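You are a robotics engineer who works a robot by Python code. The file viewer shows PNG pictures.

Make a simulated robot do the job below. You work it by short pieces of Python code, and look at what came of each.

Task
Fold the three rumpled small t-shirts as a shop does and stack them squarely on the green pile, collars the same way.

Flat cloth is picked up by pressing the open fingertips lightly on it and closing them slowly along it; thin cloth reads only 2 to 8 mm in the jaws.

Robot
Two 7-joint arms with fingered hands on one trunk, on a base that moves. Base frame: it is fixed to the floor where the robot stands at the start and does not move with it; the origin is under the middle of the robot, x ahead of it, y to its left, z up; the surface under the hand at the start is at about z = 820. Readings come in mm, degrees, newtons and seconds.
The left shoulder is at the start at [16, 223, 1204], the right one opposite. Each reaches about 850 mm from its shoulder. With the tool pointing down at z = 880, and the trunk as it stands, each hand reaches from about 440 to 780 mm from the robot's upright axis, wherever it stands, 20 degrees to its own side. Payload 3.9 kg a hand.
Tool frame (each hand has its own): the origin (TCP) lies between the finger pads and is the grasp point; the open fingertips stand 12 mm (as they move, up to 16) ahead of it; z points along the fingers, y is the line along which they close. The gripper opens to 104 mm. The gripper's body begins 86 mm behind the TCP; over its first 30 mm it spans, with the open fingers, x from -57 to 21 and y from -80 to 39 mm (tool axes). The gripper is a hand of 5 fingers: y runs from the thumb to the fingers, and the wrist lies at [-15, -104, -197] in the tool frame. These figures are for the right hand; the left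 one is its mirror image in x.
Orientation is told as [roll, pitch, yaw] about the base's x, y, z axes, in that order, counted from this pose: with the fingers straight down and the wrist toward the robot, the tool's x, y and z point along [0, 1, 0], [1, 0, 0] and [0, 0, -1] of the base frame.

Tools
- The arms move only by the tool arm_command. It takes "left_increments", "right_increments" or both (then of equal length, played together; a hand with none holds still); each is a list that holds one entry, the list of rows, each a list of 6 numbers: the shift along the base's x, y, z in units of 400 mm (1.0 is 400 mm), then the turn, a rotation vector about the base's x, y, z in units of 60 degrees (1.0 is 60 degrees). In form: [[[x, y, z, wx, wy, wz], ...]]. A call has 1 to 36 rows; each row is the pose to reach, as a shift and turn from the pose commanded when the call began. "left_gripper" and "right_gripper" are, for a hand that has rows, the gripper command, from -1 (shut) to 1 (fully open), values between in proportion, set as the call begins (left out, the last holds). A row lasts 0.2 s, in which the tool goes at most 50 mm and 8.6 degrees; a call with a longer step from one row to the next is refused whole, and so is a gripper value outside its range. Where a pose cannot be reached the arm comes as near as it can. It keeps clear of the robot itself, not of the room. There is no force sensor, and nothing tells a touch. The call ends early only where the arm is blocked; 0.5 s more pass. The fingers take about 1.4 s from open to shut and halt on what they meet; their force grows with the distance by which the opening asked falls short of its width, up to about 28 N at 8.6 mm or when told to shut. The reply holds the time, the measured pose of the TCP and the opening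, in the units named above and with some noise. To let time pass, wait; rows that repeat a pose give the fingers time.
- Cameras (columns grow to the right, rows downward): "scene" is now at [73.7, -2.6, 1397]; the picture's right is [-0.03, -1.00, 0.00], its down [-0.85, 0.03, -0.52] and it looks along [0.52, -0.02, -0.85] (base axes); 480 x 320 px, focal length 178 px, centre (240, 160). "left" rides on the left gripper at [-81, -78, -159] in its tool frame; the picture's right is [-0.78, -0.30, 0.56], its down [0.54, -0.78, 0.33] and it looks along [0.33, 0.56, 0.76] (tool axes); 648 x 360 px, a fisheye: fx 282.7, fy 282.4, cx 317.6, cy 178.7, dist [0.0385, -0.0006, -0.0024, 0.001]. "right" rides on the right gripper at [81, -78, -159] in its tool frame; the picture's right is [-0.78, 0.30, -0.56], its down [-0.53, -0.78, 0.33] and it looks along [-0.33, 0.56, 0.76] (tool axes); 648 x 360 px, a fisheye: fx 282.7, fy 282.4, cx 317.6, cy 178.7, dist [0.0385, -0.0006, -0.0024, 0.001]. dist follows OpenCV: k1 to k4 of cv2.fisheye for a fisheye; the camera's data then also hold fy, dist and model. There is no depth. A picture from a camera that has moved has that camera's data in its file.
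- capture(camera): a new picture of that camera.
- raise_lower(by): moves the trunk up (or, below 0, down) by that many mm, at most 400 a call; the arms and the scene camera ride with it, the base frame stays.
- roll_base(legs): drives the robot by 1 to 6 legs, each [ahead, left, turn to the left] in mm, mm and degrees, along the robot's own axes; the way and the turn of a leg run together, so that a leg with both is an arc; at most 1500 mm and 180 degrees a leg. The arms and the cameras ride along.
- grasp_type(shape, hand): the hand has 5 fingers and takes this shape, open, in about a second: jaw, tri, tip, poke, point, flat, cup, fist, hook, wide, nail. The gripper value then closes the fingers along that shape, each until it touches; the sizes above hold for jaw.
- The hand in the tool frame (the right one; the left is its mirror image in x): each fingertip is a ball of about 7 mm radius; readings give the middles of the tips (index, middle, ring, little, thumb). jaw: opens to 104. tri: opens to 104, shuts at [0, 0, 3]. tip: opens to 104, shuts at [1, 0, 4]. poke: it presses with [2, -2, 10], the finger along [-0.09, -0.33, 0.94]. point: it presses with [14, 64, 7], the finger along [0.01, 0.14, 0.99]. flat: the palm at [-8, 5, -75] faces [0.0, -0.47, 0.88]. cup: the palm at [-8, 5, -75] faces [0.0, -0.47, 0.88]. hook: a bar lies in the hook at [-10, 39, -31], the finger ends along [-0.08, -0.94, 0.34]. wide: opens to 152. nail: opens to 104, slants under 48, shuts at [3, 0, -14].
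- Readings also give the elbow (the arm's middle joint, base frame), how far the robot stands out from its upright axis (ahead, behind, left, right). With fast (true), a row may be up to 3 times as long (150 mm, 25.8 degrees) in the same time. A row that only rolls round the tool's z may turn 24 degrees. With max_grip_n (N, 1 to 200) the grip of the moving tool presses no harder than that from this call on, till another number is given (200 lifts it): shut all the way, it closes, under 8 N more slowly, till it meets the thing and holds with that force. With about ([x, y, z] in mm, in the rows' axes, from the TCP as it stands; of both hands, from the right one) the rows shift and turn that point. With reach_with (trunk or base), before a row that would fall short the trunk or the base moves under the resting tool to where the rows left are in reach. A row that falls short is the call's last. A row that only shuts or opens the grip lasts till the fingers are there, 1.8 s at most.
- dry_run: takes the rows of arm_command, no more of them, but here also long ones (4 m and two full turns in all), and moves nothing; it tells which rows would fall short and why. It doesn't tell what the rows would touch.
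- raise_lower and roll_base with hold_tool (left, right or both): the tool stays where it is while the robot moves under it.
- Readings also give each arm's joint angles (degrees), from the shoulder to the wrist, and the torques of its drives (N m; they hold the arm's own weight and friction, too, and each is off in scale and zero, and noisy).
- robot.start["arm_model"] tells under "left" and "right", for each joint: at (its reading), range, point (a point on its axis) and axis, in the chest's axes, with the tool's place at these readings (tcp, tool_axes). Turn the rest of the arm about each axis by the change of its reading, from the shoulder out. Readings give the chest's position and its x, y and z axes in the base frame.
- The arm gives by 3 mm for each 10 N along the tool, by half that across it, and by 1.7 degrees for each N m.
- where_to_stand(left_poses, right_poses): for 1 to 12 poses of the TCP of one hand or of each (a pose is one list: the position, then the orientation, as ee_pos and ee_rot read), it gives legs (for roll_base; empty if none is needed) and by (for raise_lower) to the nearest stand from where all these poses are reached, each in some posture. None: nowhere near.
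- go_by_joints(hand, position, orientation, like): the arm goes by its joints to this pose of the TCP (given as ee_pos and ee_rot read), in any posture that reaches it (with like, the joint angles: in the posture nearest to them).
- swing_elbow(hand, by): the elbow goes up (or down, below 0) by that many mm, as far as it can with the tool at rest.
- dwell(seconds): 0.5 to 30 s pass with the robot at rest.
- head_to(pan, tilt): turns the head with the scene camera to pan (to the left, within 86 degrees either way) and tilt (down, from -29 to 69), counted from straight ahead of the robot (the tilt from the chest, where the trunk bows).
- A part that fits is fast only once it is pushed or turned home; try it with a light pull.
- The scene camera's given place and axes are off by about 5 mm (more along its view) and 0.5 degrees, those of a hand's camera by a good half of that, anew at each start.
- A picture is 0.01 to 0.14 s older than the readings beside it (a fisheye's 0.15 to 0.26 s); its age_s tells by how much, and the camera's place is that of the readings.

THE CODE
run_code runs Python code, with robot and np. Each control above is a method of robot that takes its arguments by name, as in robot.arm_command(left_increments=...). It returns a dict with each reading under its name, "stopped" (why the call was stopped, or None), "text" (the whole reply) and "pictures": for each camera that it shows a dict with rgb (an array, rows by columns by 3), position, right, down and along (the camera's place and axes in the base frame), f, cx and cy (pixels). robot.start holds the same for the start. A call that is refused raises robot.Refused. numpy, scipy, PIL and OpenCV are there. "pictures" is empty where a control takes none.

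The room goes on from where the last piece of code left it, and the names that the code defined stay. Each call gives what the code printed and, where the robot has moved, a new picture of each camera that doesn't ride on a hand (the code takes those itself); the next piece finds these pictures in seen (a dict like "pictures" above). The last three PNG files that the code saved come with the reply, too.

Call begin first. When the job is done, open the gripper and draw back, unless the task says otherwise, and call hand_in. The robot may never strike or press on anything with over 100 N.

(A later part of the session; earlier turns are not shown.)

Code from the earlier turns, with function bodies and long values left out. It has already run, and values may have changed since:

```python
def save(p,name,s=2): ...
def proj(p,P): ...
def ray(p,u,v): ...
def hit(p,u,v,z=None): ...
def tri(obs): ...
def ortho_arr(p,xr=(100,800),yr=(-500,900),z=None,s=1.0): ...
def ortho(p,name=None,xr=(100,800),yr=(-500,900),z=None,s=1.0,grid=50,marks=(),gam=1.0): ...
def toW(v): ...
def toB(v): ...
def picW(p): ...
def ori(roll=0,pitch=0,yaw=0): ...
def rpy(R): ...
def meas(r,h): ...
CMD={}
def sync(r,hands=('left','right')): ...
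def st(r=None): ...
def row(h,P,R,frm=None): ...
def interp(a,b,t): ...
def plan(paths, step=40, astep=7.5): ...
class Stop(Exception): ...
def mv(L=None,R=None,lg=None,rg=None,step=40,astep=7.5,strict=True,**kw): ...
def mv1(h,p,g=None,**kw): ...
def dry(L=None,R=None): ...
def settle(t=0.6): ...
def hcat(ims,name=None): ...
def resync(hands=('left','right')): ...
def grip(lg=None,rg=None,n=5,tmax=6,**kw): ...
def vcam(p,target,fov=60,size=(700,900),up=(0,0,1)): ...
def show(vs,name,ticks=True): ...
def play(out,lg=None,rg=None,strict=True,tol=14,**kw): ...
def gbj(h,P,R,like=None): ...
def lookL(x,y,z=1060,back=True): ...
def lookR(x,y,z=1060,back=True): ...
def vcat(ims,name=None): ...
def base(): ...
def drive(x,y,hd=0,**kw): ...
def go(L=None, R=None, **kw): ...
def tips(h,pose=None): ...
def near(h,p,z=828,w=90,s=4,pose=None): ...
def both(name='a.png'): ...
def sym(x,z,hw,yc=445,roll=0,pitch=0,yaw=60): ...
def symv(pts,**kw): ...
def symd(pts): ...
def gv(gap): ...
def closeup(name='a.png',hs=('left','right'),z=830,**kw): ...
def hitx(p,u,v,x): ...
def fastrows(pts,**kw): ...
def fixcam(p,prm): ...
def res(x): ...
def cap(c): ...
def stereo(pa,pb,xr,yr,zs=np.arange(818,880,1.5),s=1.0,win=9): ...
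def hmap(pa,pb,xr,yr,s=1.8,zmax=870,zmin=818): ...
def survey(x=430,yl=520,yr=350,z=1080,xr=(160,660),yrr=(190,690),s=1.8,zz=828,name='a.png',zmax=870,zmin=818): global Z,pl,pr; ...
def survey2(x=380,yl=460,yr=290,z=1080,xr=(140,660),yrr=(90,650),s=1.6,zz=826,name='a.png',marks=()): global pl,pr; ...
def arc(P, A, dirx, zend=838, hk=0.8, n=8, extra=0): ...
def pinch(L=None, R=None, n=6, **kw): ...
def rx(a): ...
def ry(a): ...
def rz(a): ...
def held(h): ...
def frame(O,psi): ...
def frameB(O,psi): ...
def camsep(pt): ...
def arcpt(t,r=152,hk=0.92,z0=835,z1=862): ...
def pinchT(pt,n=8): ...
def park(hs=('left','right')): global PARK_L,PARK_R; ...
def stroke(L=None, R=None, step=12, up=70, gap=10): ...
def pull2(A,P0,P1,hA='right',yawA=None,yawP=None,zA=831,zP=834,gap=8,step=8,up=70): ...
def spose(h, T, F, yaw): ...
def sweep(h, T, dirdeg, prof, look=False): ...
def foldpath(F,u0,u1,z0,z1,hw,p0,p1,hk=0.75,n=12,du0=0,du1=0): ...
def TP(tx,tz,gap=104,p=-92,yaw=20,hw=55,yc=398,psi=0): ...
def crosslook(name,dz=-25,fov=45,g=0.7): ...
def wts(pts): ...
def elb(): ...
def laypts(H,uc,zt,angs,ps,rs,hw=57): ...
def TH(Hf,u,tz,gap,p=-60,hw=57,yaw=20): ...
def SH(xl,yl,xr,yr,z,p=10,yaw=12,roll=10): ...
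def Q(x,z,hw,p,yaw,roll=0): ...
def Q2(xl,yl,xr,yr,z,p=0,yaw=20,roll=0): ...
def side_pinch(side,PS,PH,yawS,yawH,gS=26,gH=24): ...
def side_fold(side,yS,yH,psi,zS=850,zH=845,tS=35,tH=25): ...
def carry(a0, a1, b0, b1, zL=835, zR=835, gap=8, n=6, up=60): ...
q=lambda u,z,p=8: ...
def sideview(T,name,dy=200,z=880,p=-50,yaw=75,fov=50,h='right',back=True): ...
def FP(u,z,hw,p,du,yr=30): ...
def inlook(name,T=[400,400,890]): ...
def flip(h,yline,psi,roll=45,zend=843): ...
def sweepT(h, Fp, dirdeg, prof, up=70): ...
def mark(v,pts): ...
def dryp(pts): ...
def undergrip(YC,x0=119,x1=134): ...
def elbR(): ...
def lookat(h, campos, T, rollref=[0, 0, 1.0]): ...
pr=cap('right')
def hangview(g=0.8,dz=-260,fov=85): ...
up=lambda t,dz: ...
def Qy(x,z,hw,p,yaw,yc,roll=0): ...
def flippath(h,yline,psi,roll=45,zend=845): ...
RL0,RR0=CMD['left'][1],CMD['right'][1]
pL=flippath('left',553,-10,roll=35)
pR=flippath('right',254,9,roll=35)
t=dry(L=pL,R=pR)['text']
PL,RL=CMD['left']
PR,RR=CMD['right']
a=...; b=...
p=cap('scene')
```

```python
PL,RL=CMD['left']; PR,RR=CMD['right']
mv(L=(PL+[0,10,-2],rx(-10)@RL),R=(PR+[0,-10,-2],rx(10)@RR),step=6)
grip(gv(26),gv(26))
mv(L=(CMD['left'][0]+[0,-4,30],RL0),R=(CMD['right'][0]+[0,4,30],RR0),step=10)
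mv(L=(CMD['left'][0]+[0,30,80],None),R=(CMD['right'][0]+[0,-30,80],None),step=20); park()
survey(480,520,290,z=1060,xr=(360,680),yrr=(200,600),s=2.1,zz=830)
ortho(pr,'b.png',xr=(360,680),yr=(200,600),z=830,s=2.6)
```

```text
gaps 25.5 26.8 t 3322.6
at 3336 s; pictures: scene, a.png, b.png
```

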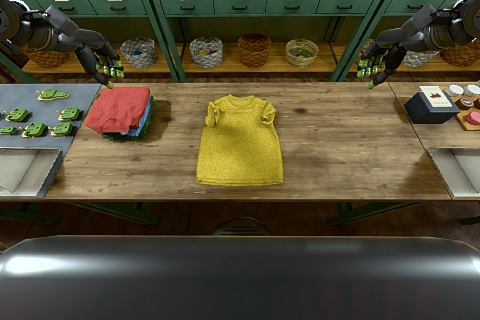

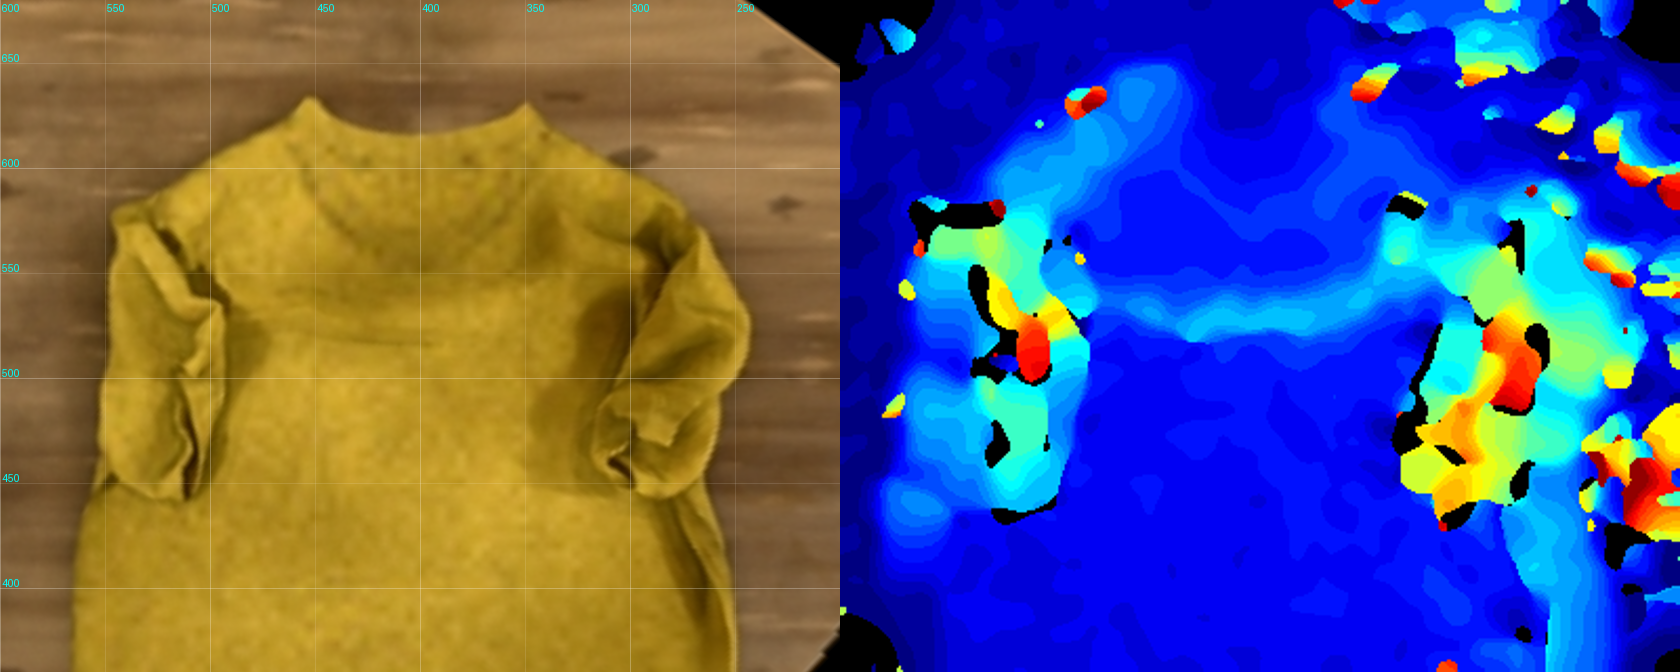

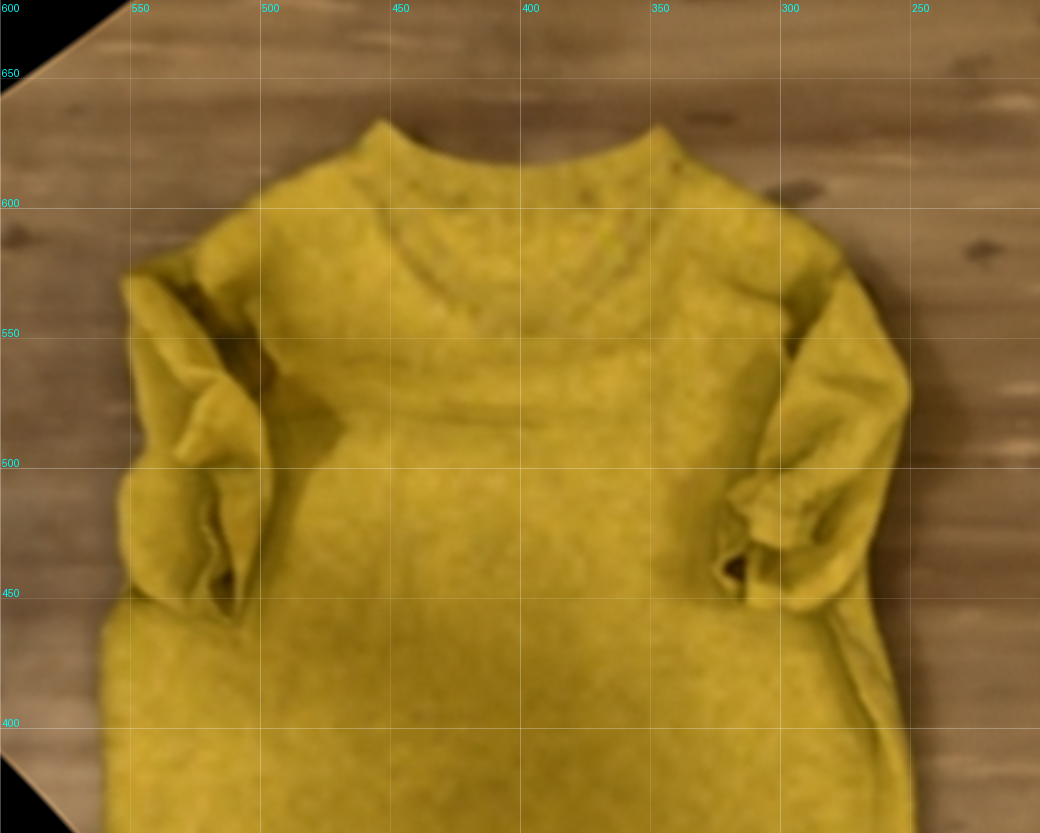

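```python
sweep('left',[512,545,827],-95,[(15,837),(50,835),(105,831)]); park(('left',))
sweep('right',[505,263,827],100,[(15,838),(50,836),(105,831)]); park(('right',))
survey(480,520,290,z=1060,xr=(360,680),yrr=(200,600),s=2.1,zz=830)
ortho(pr,'b.png',xr=(360,680),yr=(200,600),z=830,s=2.6)
```

```text
NOTE ['left hand out of reach, approached as far as the arm can: row 13 (row 13: the arm is stretched; short by 16.0 mm and 5.0 degrees)']
STOPPED:  left off by 17 mm 5 deg
left [504.4 550.8 931.5] [ -1.8 -32.  -89.6] gap 4.0 err [0. 0. 0.] q [68.2, 17.8, -60.8, 15.6, 131.9, -89.5, -104.0] elb [ 234.  704. 1129.]
right [ 371.7   83.1 1120.1] [-0.2  0.3 10. ] gap 26.8 err [-4.8  0.7  0.1] q [72.3, 71.7, -53.2, 116.6, 73.9, -78.8, 31.9] elb [  51. -129. 1212.]
base [-74. 402.] -0.1 chest [-103.  399. 1240.] t 3339.8 stopped None
Traceback (most recent call last):
  File "code304", line 1, in <module>
    sweep('left',[512,545,827],-95,[(15,837),(50,835),(105,831)]); park(('left',))
    ~~~~~^^^^^^^^^^^^^^^^^^^^^^^^^^^^^^^^^^^^^^^^^^^^^^^^^^^^^^^^
  File "code134", line 14, in sweep
    mv(**{k:(P+[0,0,80],R),g:gv(max(gap,0))}); go(**{k:(P+[0,0,40],R)}); mv(**{k:(P,R)},step=10); settle(0.5)
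    ~~^^^^^^^^^^^^^^^^^^^^^^^^^^^^^^^^^^^^^^^
  File "code6", line 74, in mv
    return play(plan(paths,step,astep),lg,rg,strict,**kw)
  File "code21", line 22, in play
    if strict: st(r); raise Stop(bad)
                      ^^^^^^^^^^^^^^^
Stop:  left off by 17 mm 5 deg
at 3340 s; pictures: scene
```

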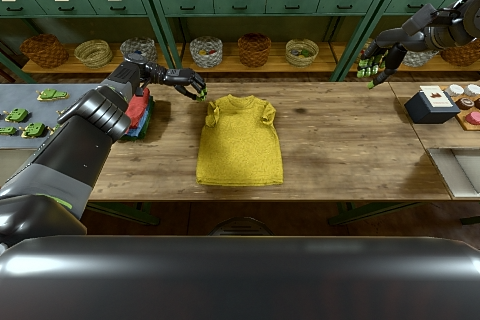

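```python
mv(L=([480,550,980],ori(0,0,-70))); drive(-38,402); park(('right',))
def sweepchk(h,T,dirdeg,prof):
    u=np.array([np.cos(np.radians(dirdeg)),np.sin(np.radians(dirdeg)),0]); Tc=np.array(T,float)+[0,0,7]
    ps=[spose(h,Tc,[T[0]+u[0]*d,T[1]+u[1]*d,z+7],dirdeg)[0] for d,z in prof]
    t=dry(**{'L' if h=='left' else 'R':[(ps[0][0]+[0,0,80],ps[0][1])]+ps})['text']; print(t[:200]); return t.startswith('every')
a=('left',[512,545,828],-90,[(17,831),(40,835),(105,831)])
if sweepchk(*a): sweep(*a); park(('left',))
a=('right',[505,263,828],95,[(17,831),(40,836),(105,831)])
if sweepchk(*a): sweep(*a); park(('right',))
survey(480,520,290,z=1060,xr=(360,680),yrr=(200,600),s=2.1,zz=830)
ortho(pr,'b.png',xr=(360,680),yr=(200,600),z=830,s=2.6)
```

```text
base [-37.6 399.3  -0.5]
every row is in reach
left fingertips at the last pose, as now bent (base frame): [[467.0, 521.0, 834.0], [484.0, 521.0, 836.0], [501.0, 523.0, 839.0], [516.0, 522.0, 851.0], [472.0, 538.0, 835.0]]
[[507. 440. 836.]
 [524. 440. 836.]
 [541. 440. 840.]
 [556. 444. 855.]
 [513. 545. 834.]]
every row is in reach
right fingertips at the last pose, as now bent (base frame): [[464.0, 371.0, 838.0], [481.0, 374.0, 838.0], [497.0, 378.0, 842.0], [511.0, 382.0, 854.0], [477.0, 332.0, 837.0]]
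[[489. 367. 838.]
 [506. 368. 838.]
 [523. 371. 842.]
 [537. 369. 859.]
 [505. 264. 836.]]
at 3389 s; pictures: scene, a.png, b.png
```

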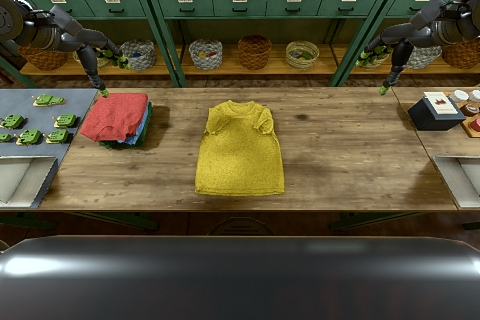

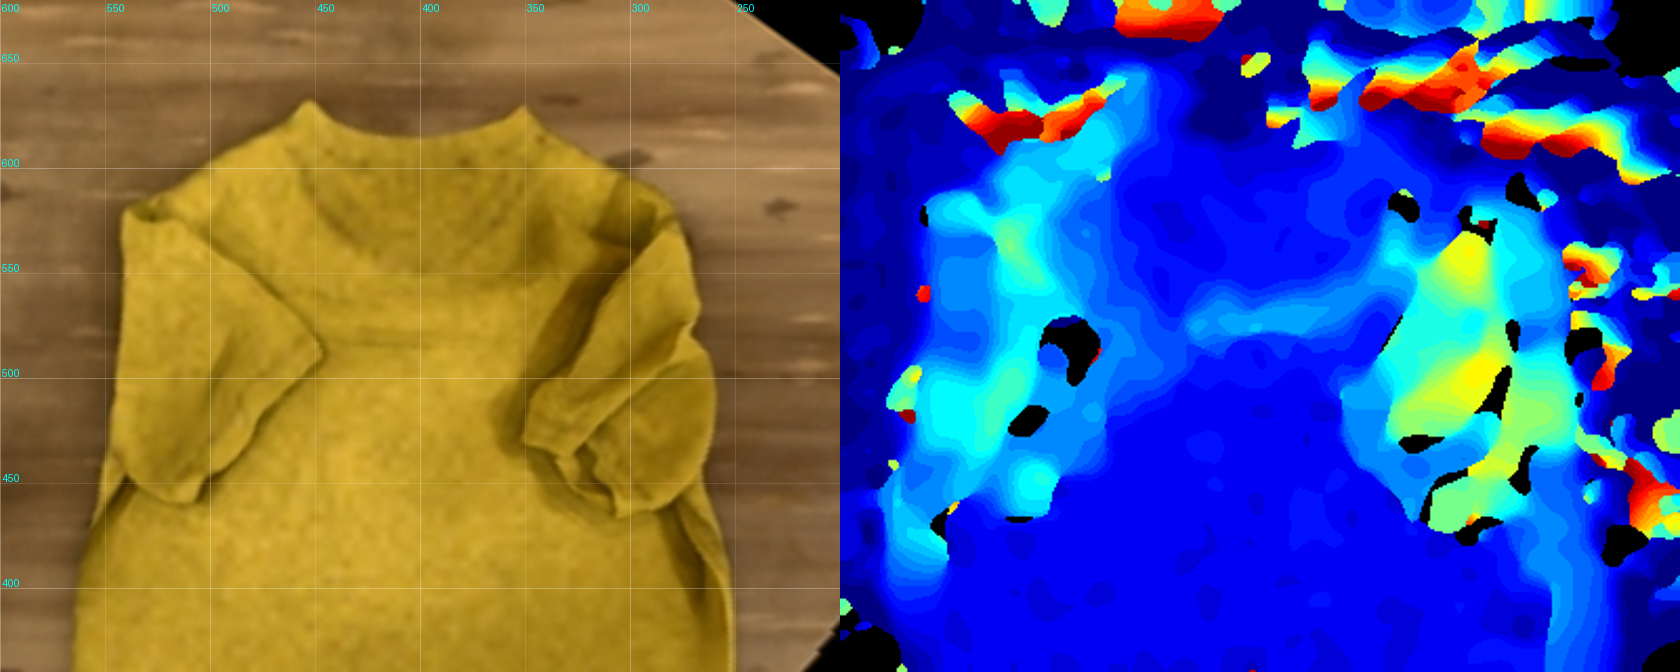

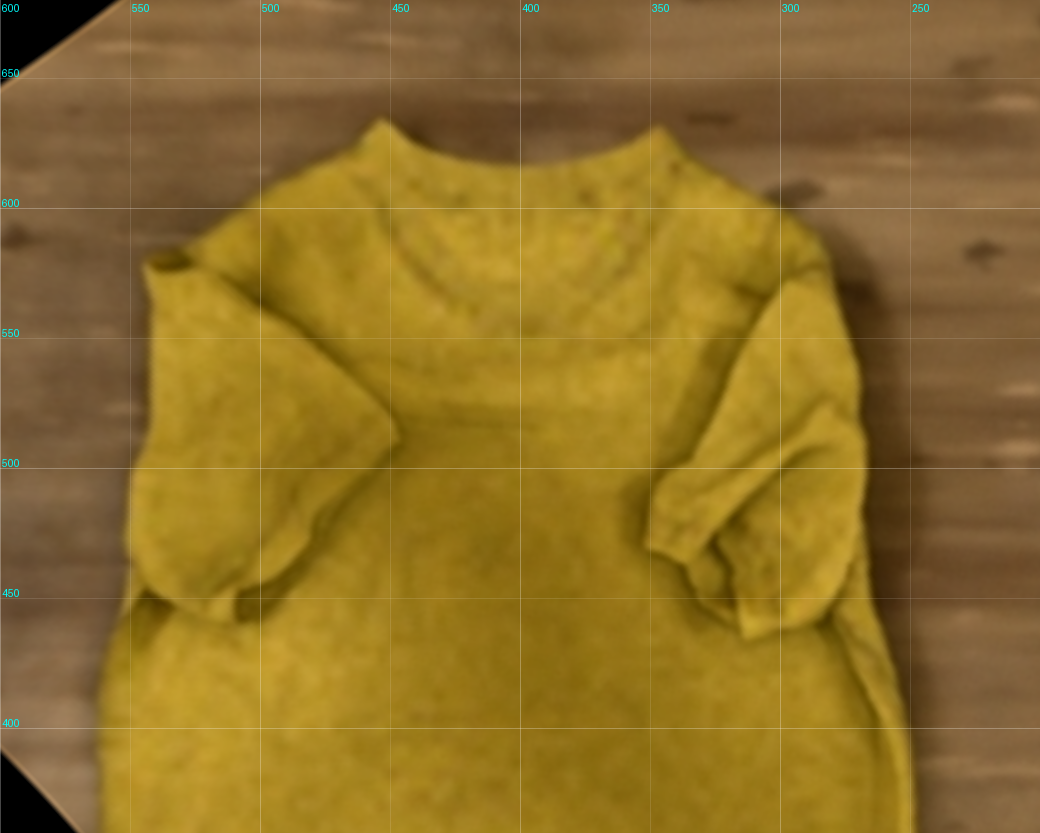

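```python
a=('right',[466,296,828],42,[(17,831),(40,833),(85,831)])
if sweepchk(*a): sweep(*a); park(('right',))
survey(480,520,290,z=1060,xr=(360,680),yrr=(200,600),s=2.1,zz=830)
ortho(pr,'b.png',xr=(360,680),yr=(200,600),z=830,s=2.6)
```

```text
every row is in reach
right fingertips at the last pose, as now bent (base frame): [[501.0, 403.0, 840.0], [514.0, 391.0, 840.0], [527.0, 380.0, 844.0], [535.0, 368.0, 860.0], [434.0, 322.0, 837.0]]
[[528. 356. 834.]
 [538. 343. 835.]
 [550. 330. 839.]
 [561. 321. 853.]
 [468. 294. 832.]]
at 3412 s; pictures: scene, a.png, b.png
```

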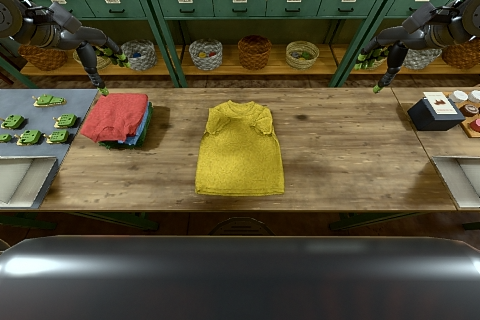

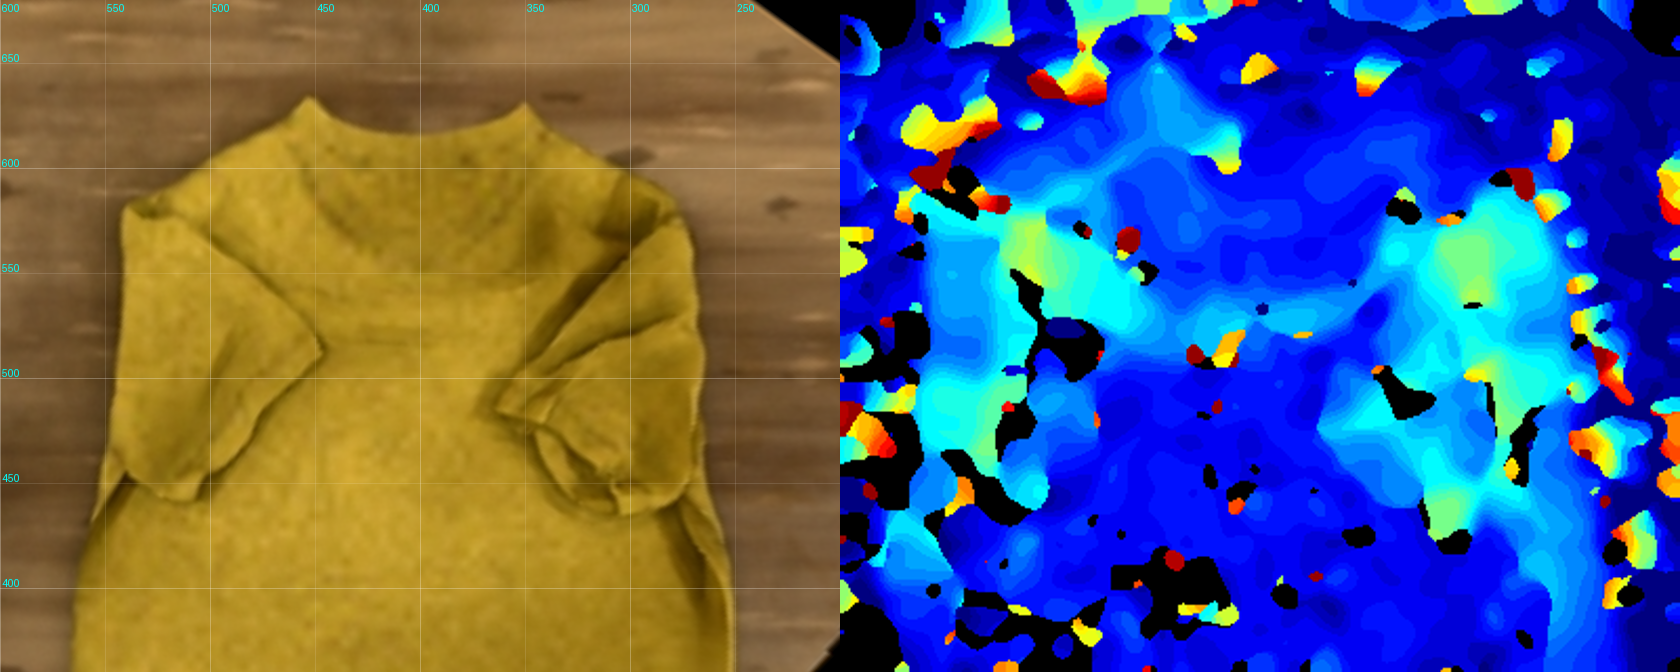

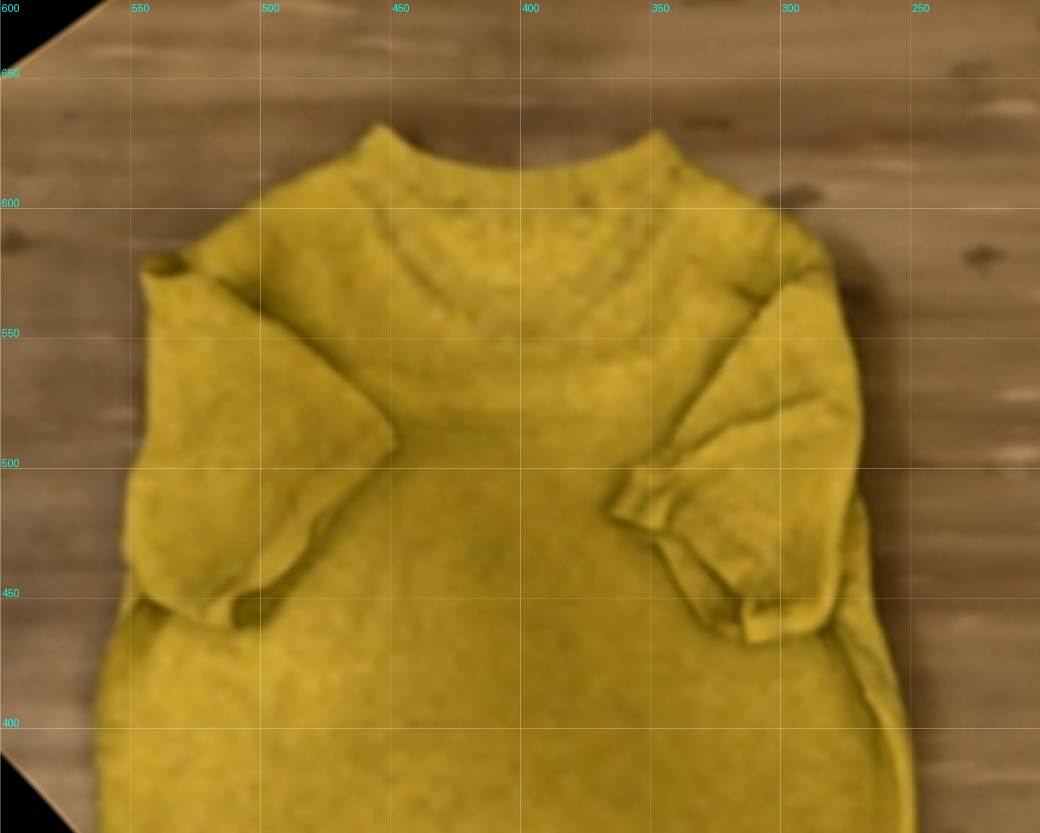

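```python
drive(-74,402); park()
side_pinch('L',[490,526],[221,536],-82,88,gS=32,gH=30)
```

```text
base [-7.380e+01  3.996e+02 -3.000e-01]
gaps 0.0 0.0 t 3426.5
12.3 12.9
left [490.8 515.6 844.7] [  0.    0.1 -82.2] gap 0.0 err [-0.3 -0.5 -1.8] q [67.1, 23.6, -80.9, 50.9, 108.7, -58.2, -68.8] elb [ 220.  735. 1119.]
right [220.3 527.1 844.5] [ 0.1 -0.2 88. ] gap 0.0 err [-0.4  1.  -2. ] q [54.3, 13.9, -87.4, 101.8, 55.4, -53.5, -1.5] elb [ 200.  119. 1051.]
base [-74. 400.] -0.3 chest [-102.  404. 1239.] t 3428.8 stopped None
at 3429 s; pictures: scene, b.png, a.png
```

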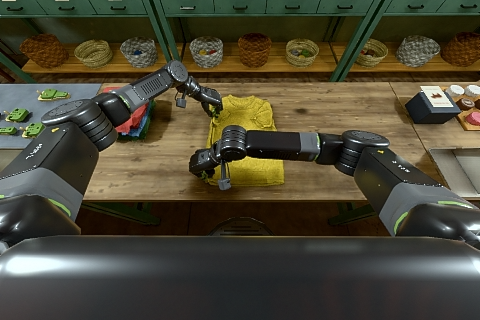

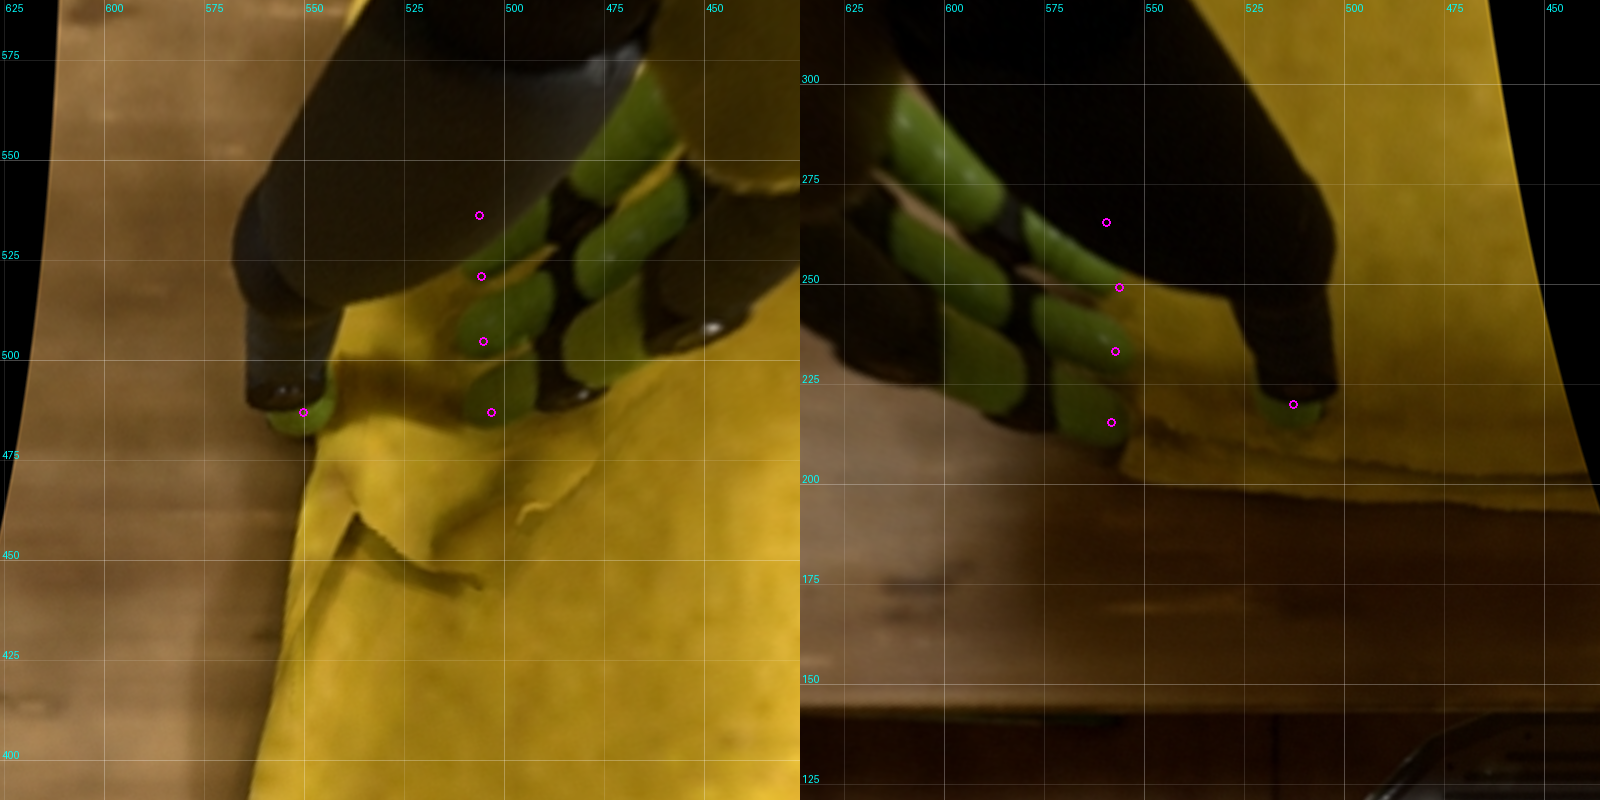

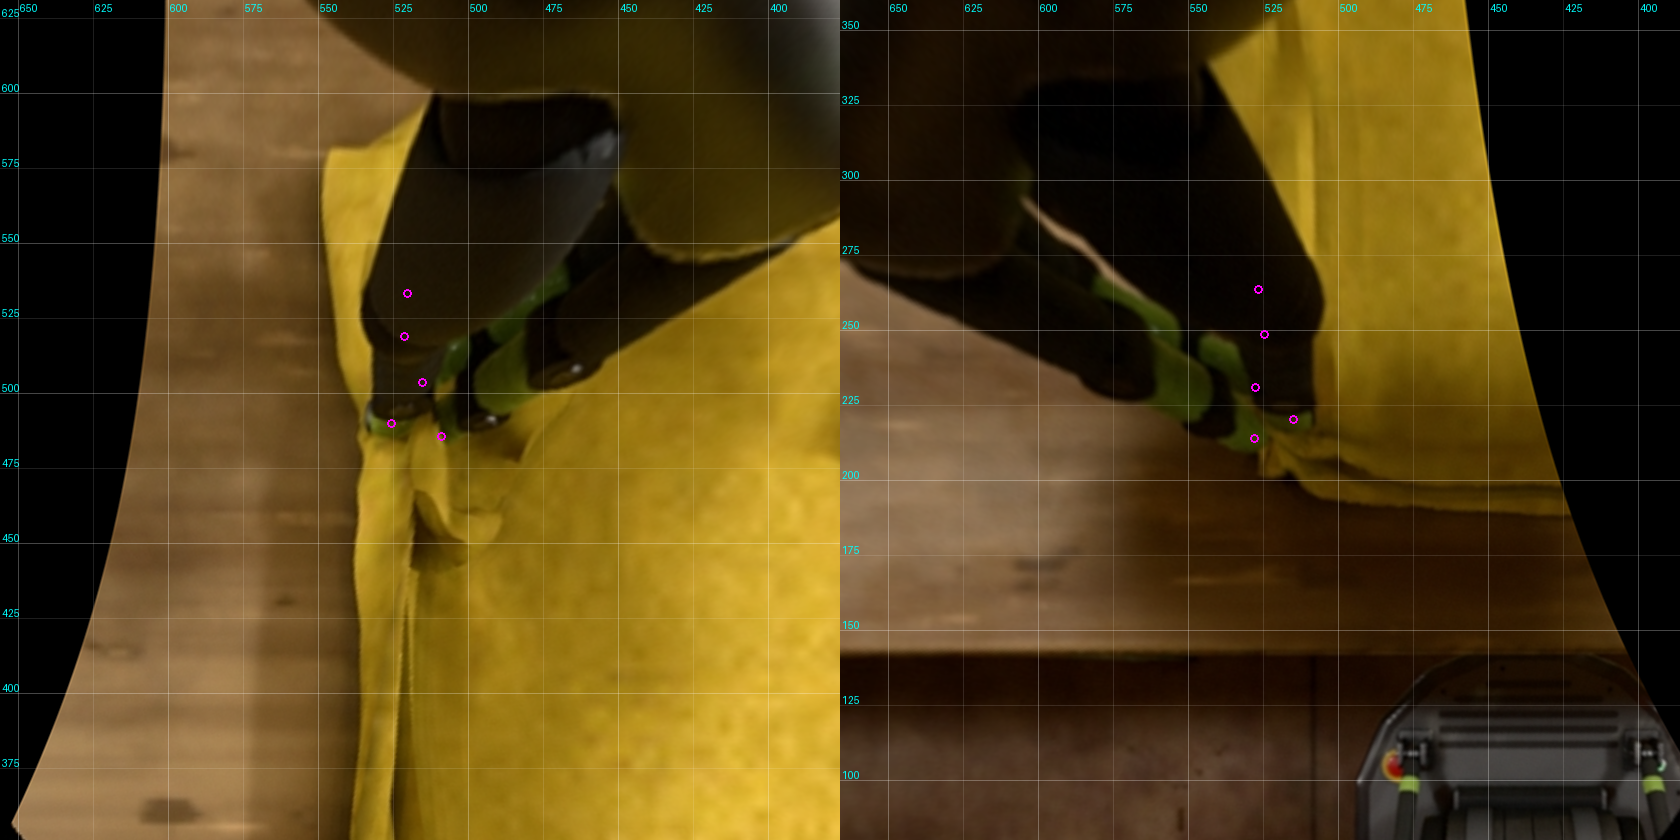

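```python
side_fold('L',471,492,-0.5,zS=850)
```

```text
[490. 426. 850.] [220. 458. 845.] every row is in reach
left fingertips at the last pose, as now bent (base frame): [[451.0, 459.0, 840.0], [468.0, 464.0, 844.0], [483.0, 468.0, 851.0], [499.0, 
10.5 12.9
at 3433 s; pictures: scene, a.png, b.png
```

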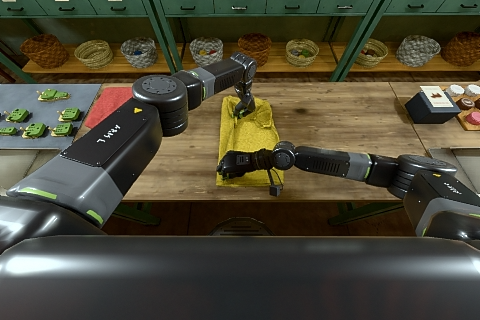

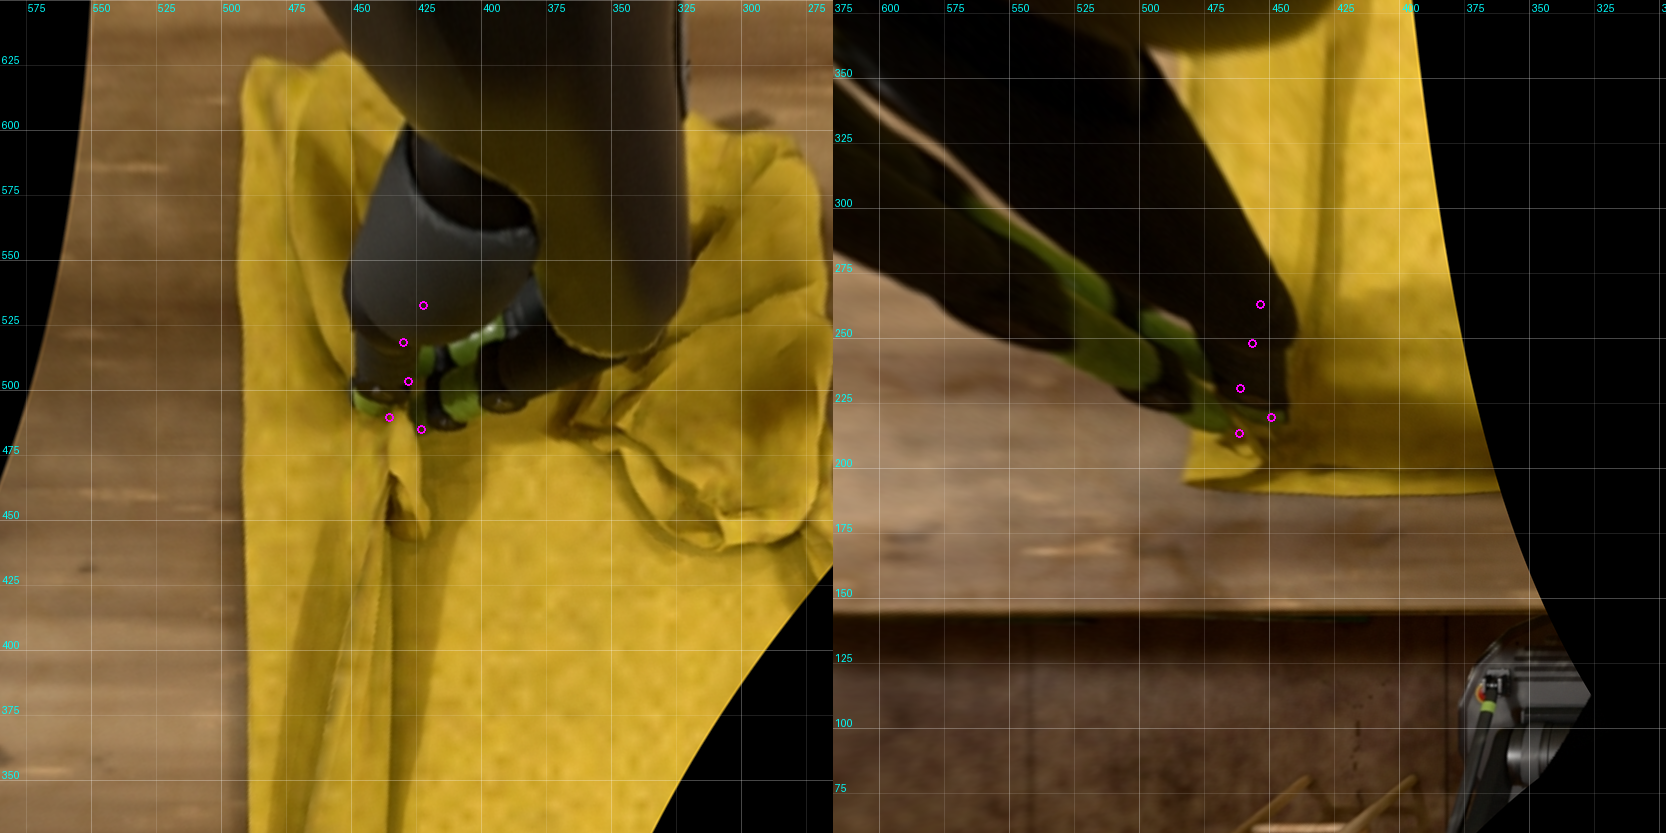

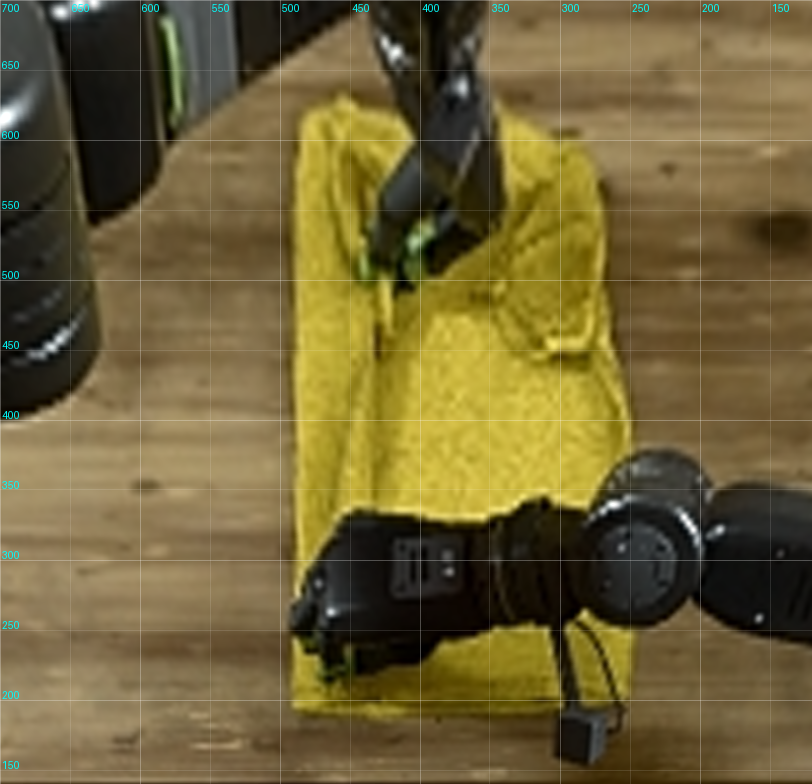

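```python
P,R=CMD['left']
mv(L=[(P+[0,-6,8],R),(P+[0,-13,1],R)],step=8)
PL,RL=CMD['left']; PR,RR=CMD['right']
mv(L=(PL+[0,0,-3],rx(-12)@RL),R=(PR+[0,0,0],rx(-8)@RR),step=8)
grip(gv(30),gv(28))
mv(L=(CMD['left'][0]+[0,-14,25],None),R=(CMD['right'][0]+[0,-22,14],None),step=8)
mv(L=(CMD['left'][0]+[0,-6,70],None),R=(CMD['right'][0]+[0,-6,80],None),step=20)
mv(R=([320,310,1000],ori(0,0,50))); park()
survey(410,500,310,xr=(160,680),yrr=(200,600),s=1.9)
ortho(pr,'b.png',xr=(160,680),yr=(200,600),z=828,s=1.9)
```

```text
gaps 30.5 28.7 t 3438.1
at 3454 s; pictures: scene, a.png, b.png
```

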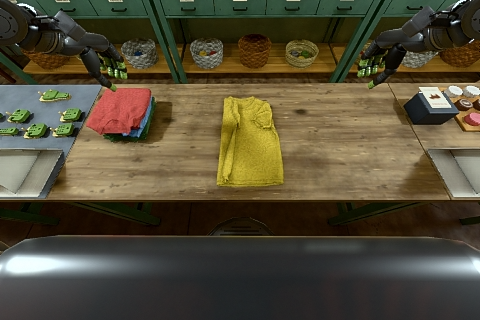

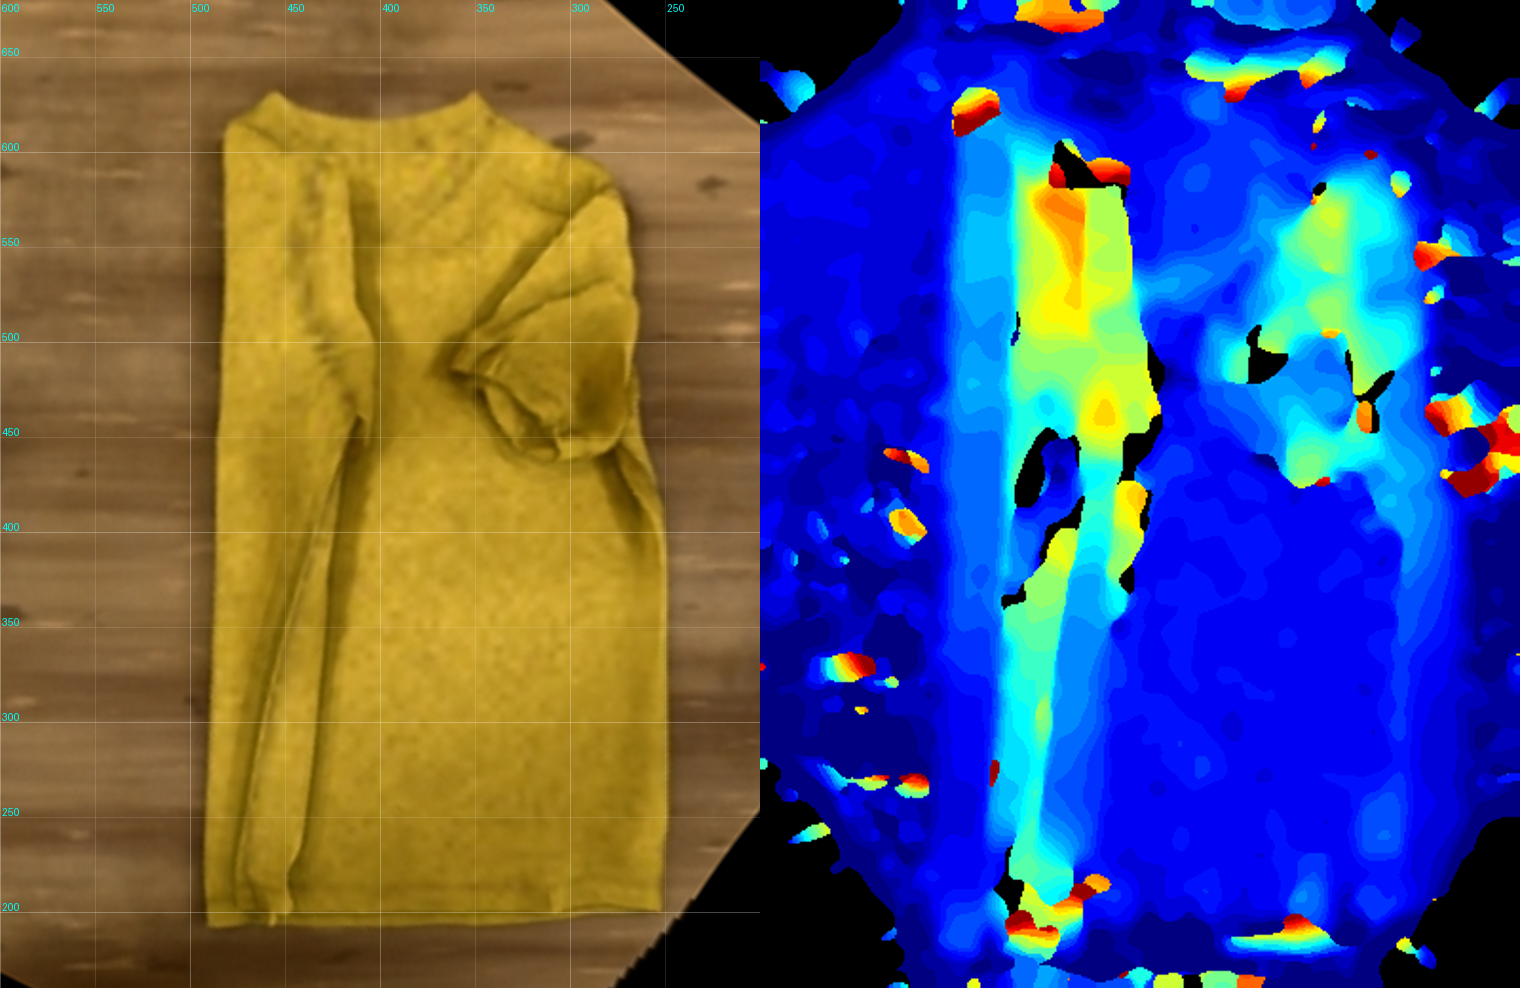

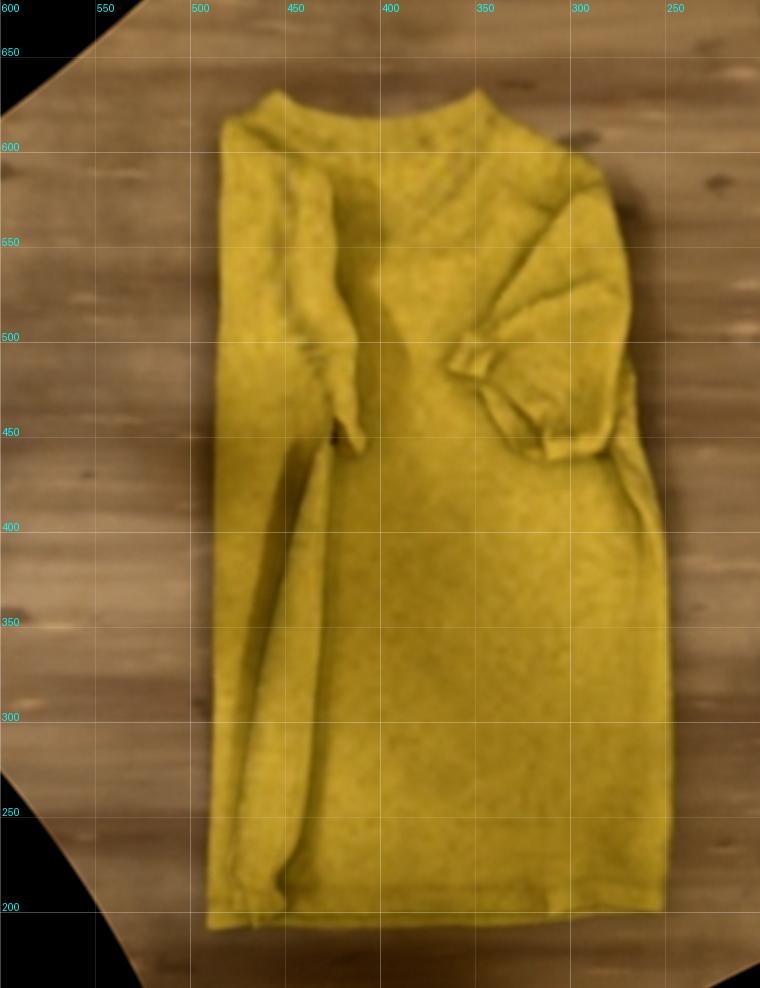

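```python
mv(R=([320,310,1000],ori(0,0,50)))
pull2([375,478],[228,488],[226,392],hA='left',yawA=-75,yawP=85,zA=834,zP=845,gap=4)
mv(R=([320,310,1000],ori(0,0,50))); park()
survey(410,500,310,xr=(160,680),yrr=(200,600),s=1.9)
ortho(pr,'b.png',xr=(160,680),yr=(200,600),z=828,s=1.9)
```

```text
camsep 178
at 3481 s; pictures: scene, a.png, b.png
```

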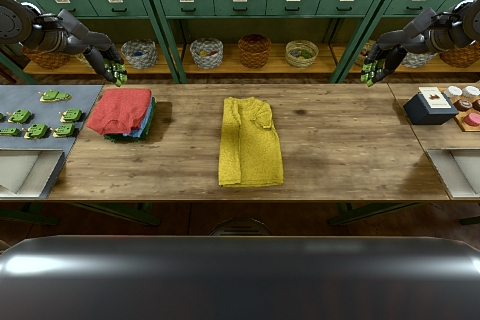

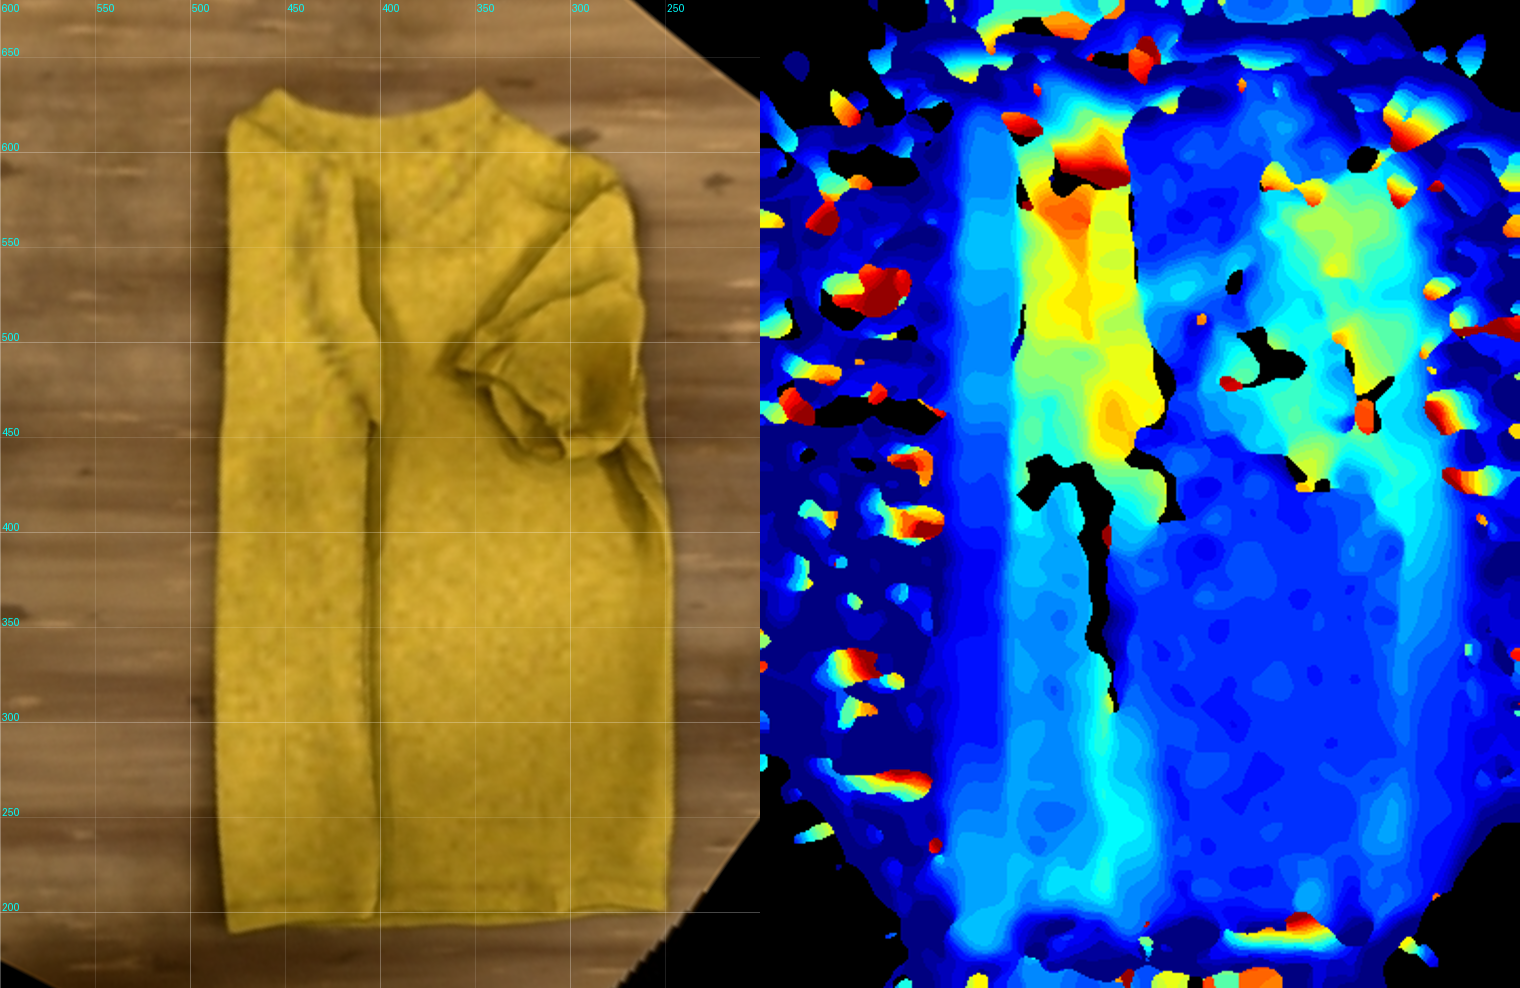

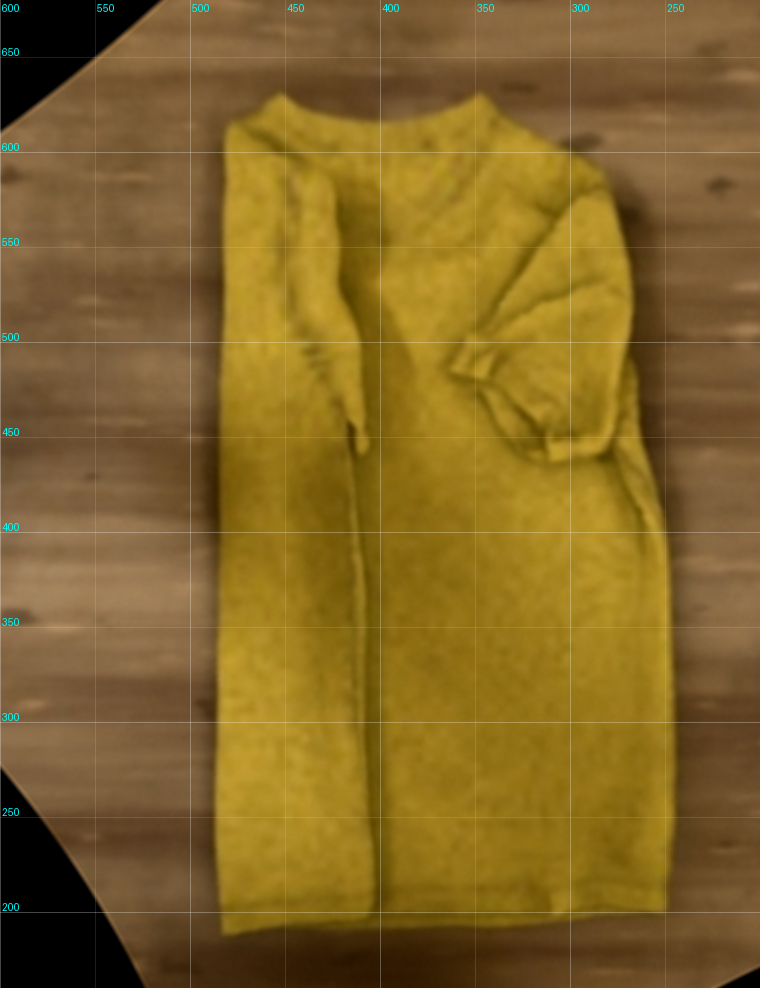

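```python
side_pinch('R',[492,288],[221,272],82,-88,gS=32,gH=30)
```

```text
gaps 0.1 0.0 t 3493.4
13.8 16.2
left [221.7 280.1 845.7] [  0.1   0.1 -87.9] gap 0.1 err [ 1.  -1.9 -0.8] q [60.6, 14.3, -94.9, 101.8, 56.9, -47.7, 3.3] elb [ 215.  688. 1085.]
right [492.3 299.  844.9] [ 0.3 -0.4 82. ] gap 0.0 err [-0.8  1.1 -1.6] q [62.3, 20.4, -69.2, 48.7, 98.5, -62.4, -67.9] elb [ 217.   79. 1107.]
base [-74. 400.] -0.3 chest [-102.  402. 1244.] t 3495.0 stopped None
at 3495 s; pictures: scene, b.png, a.png
```

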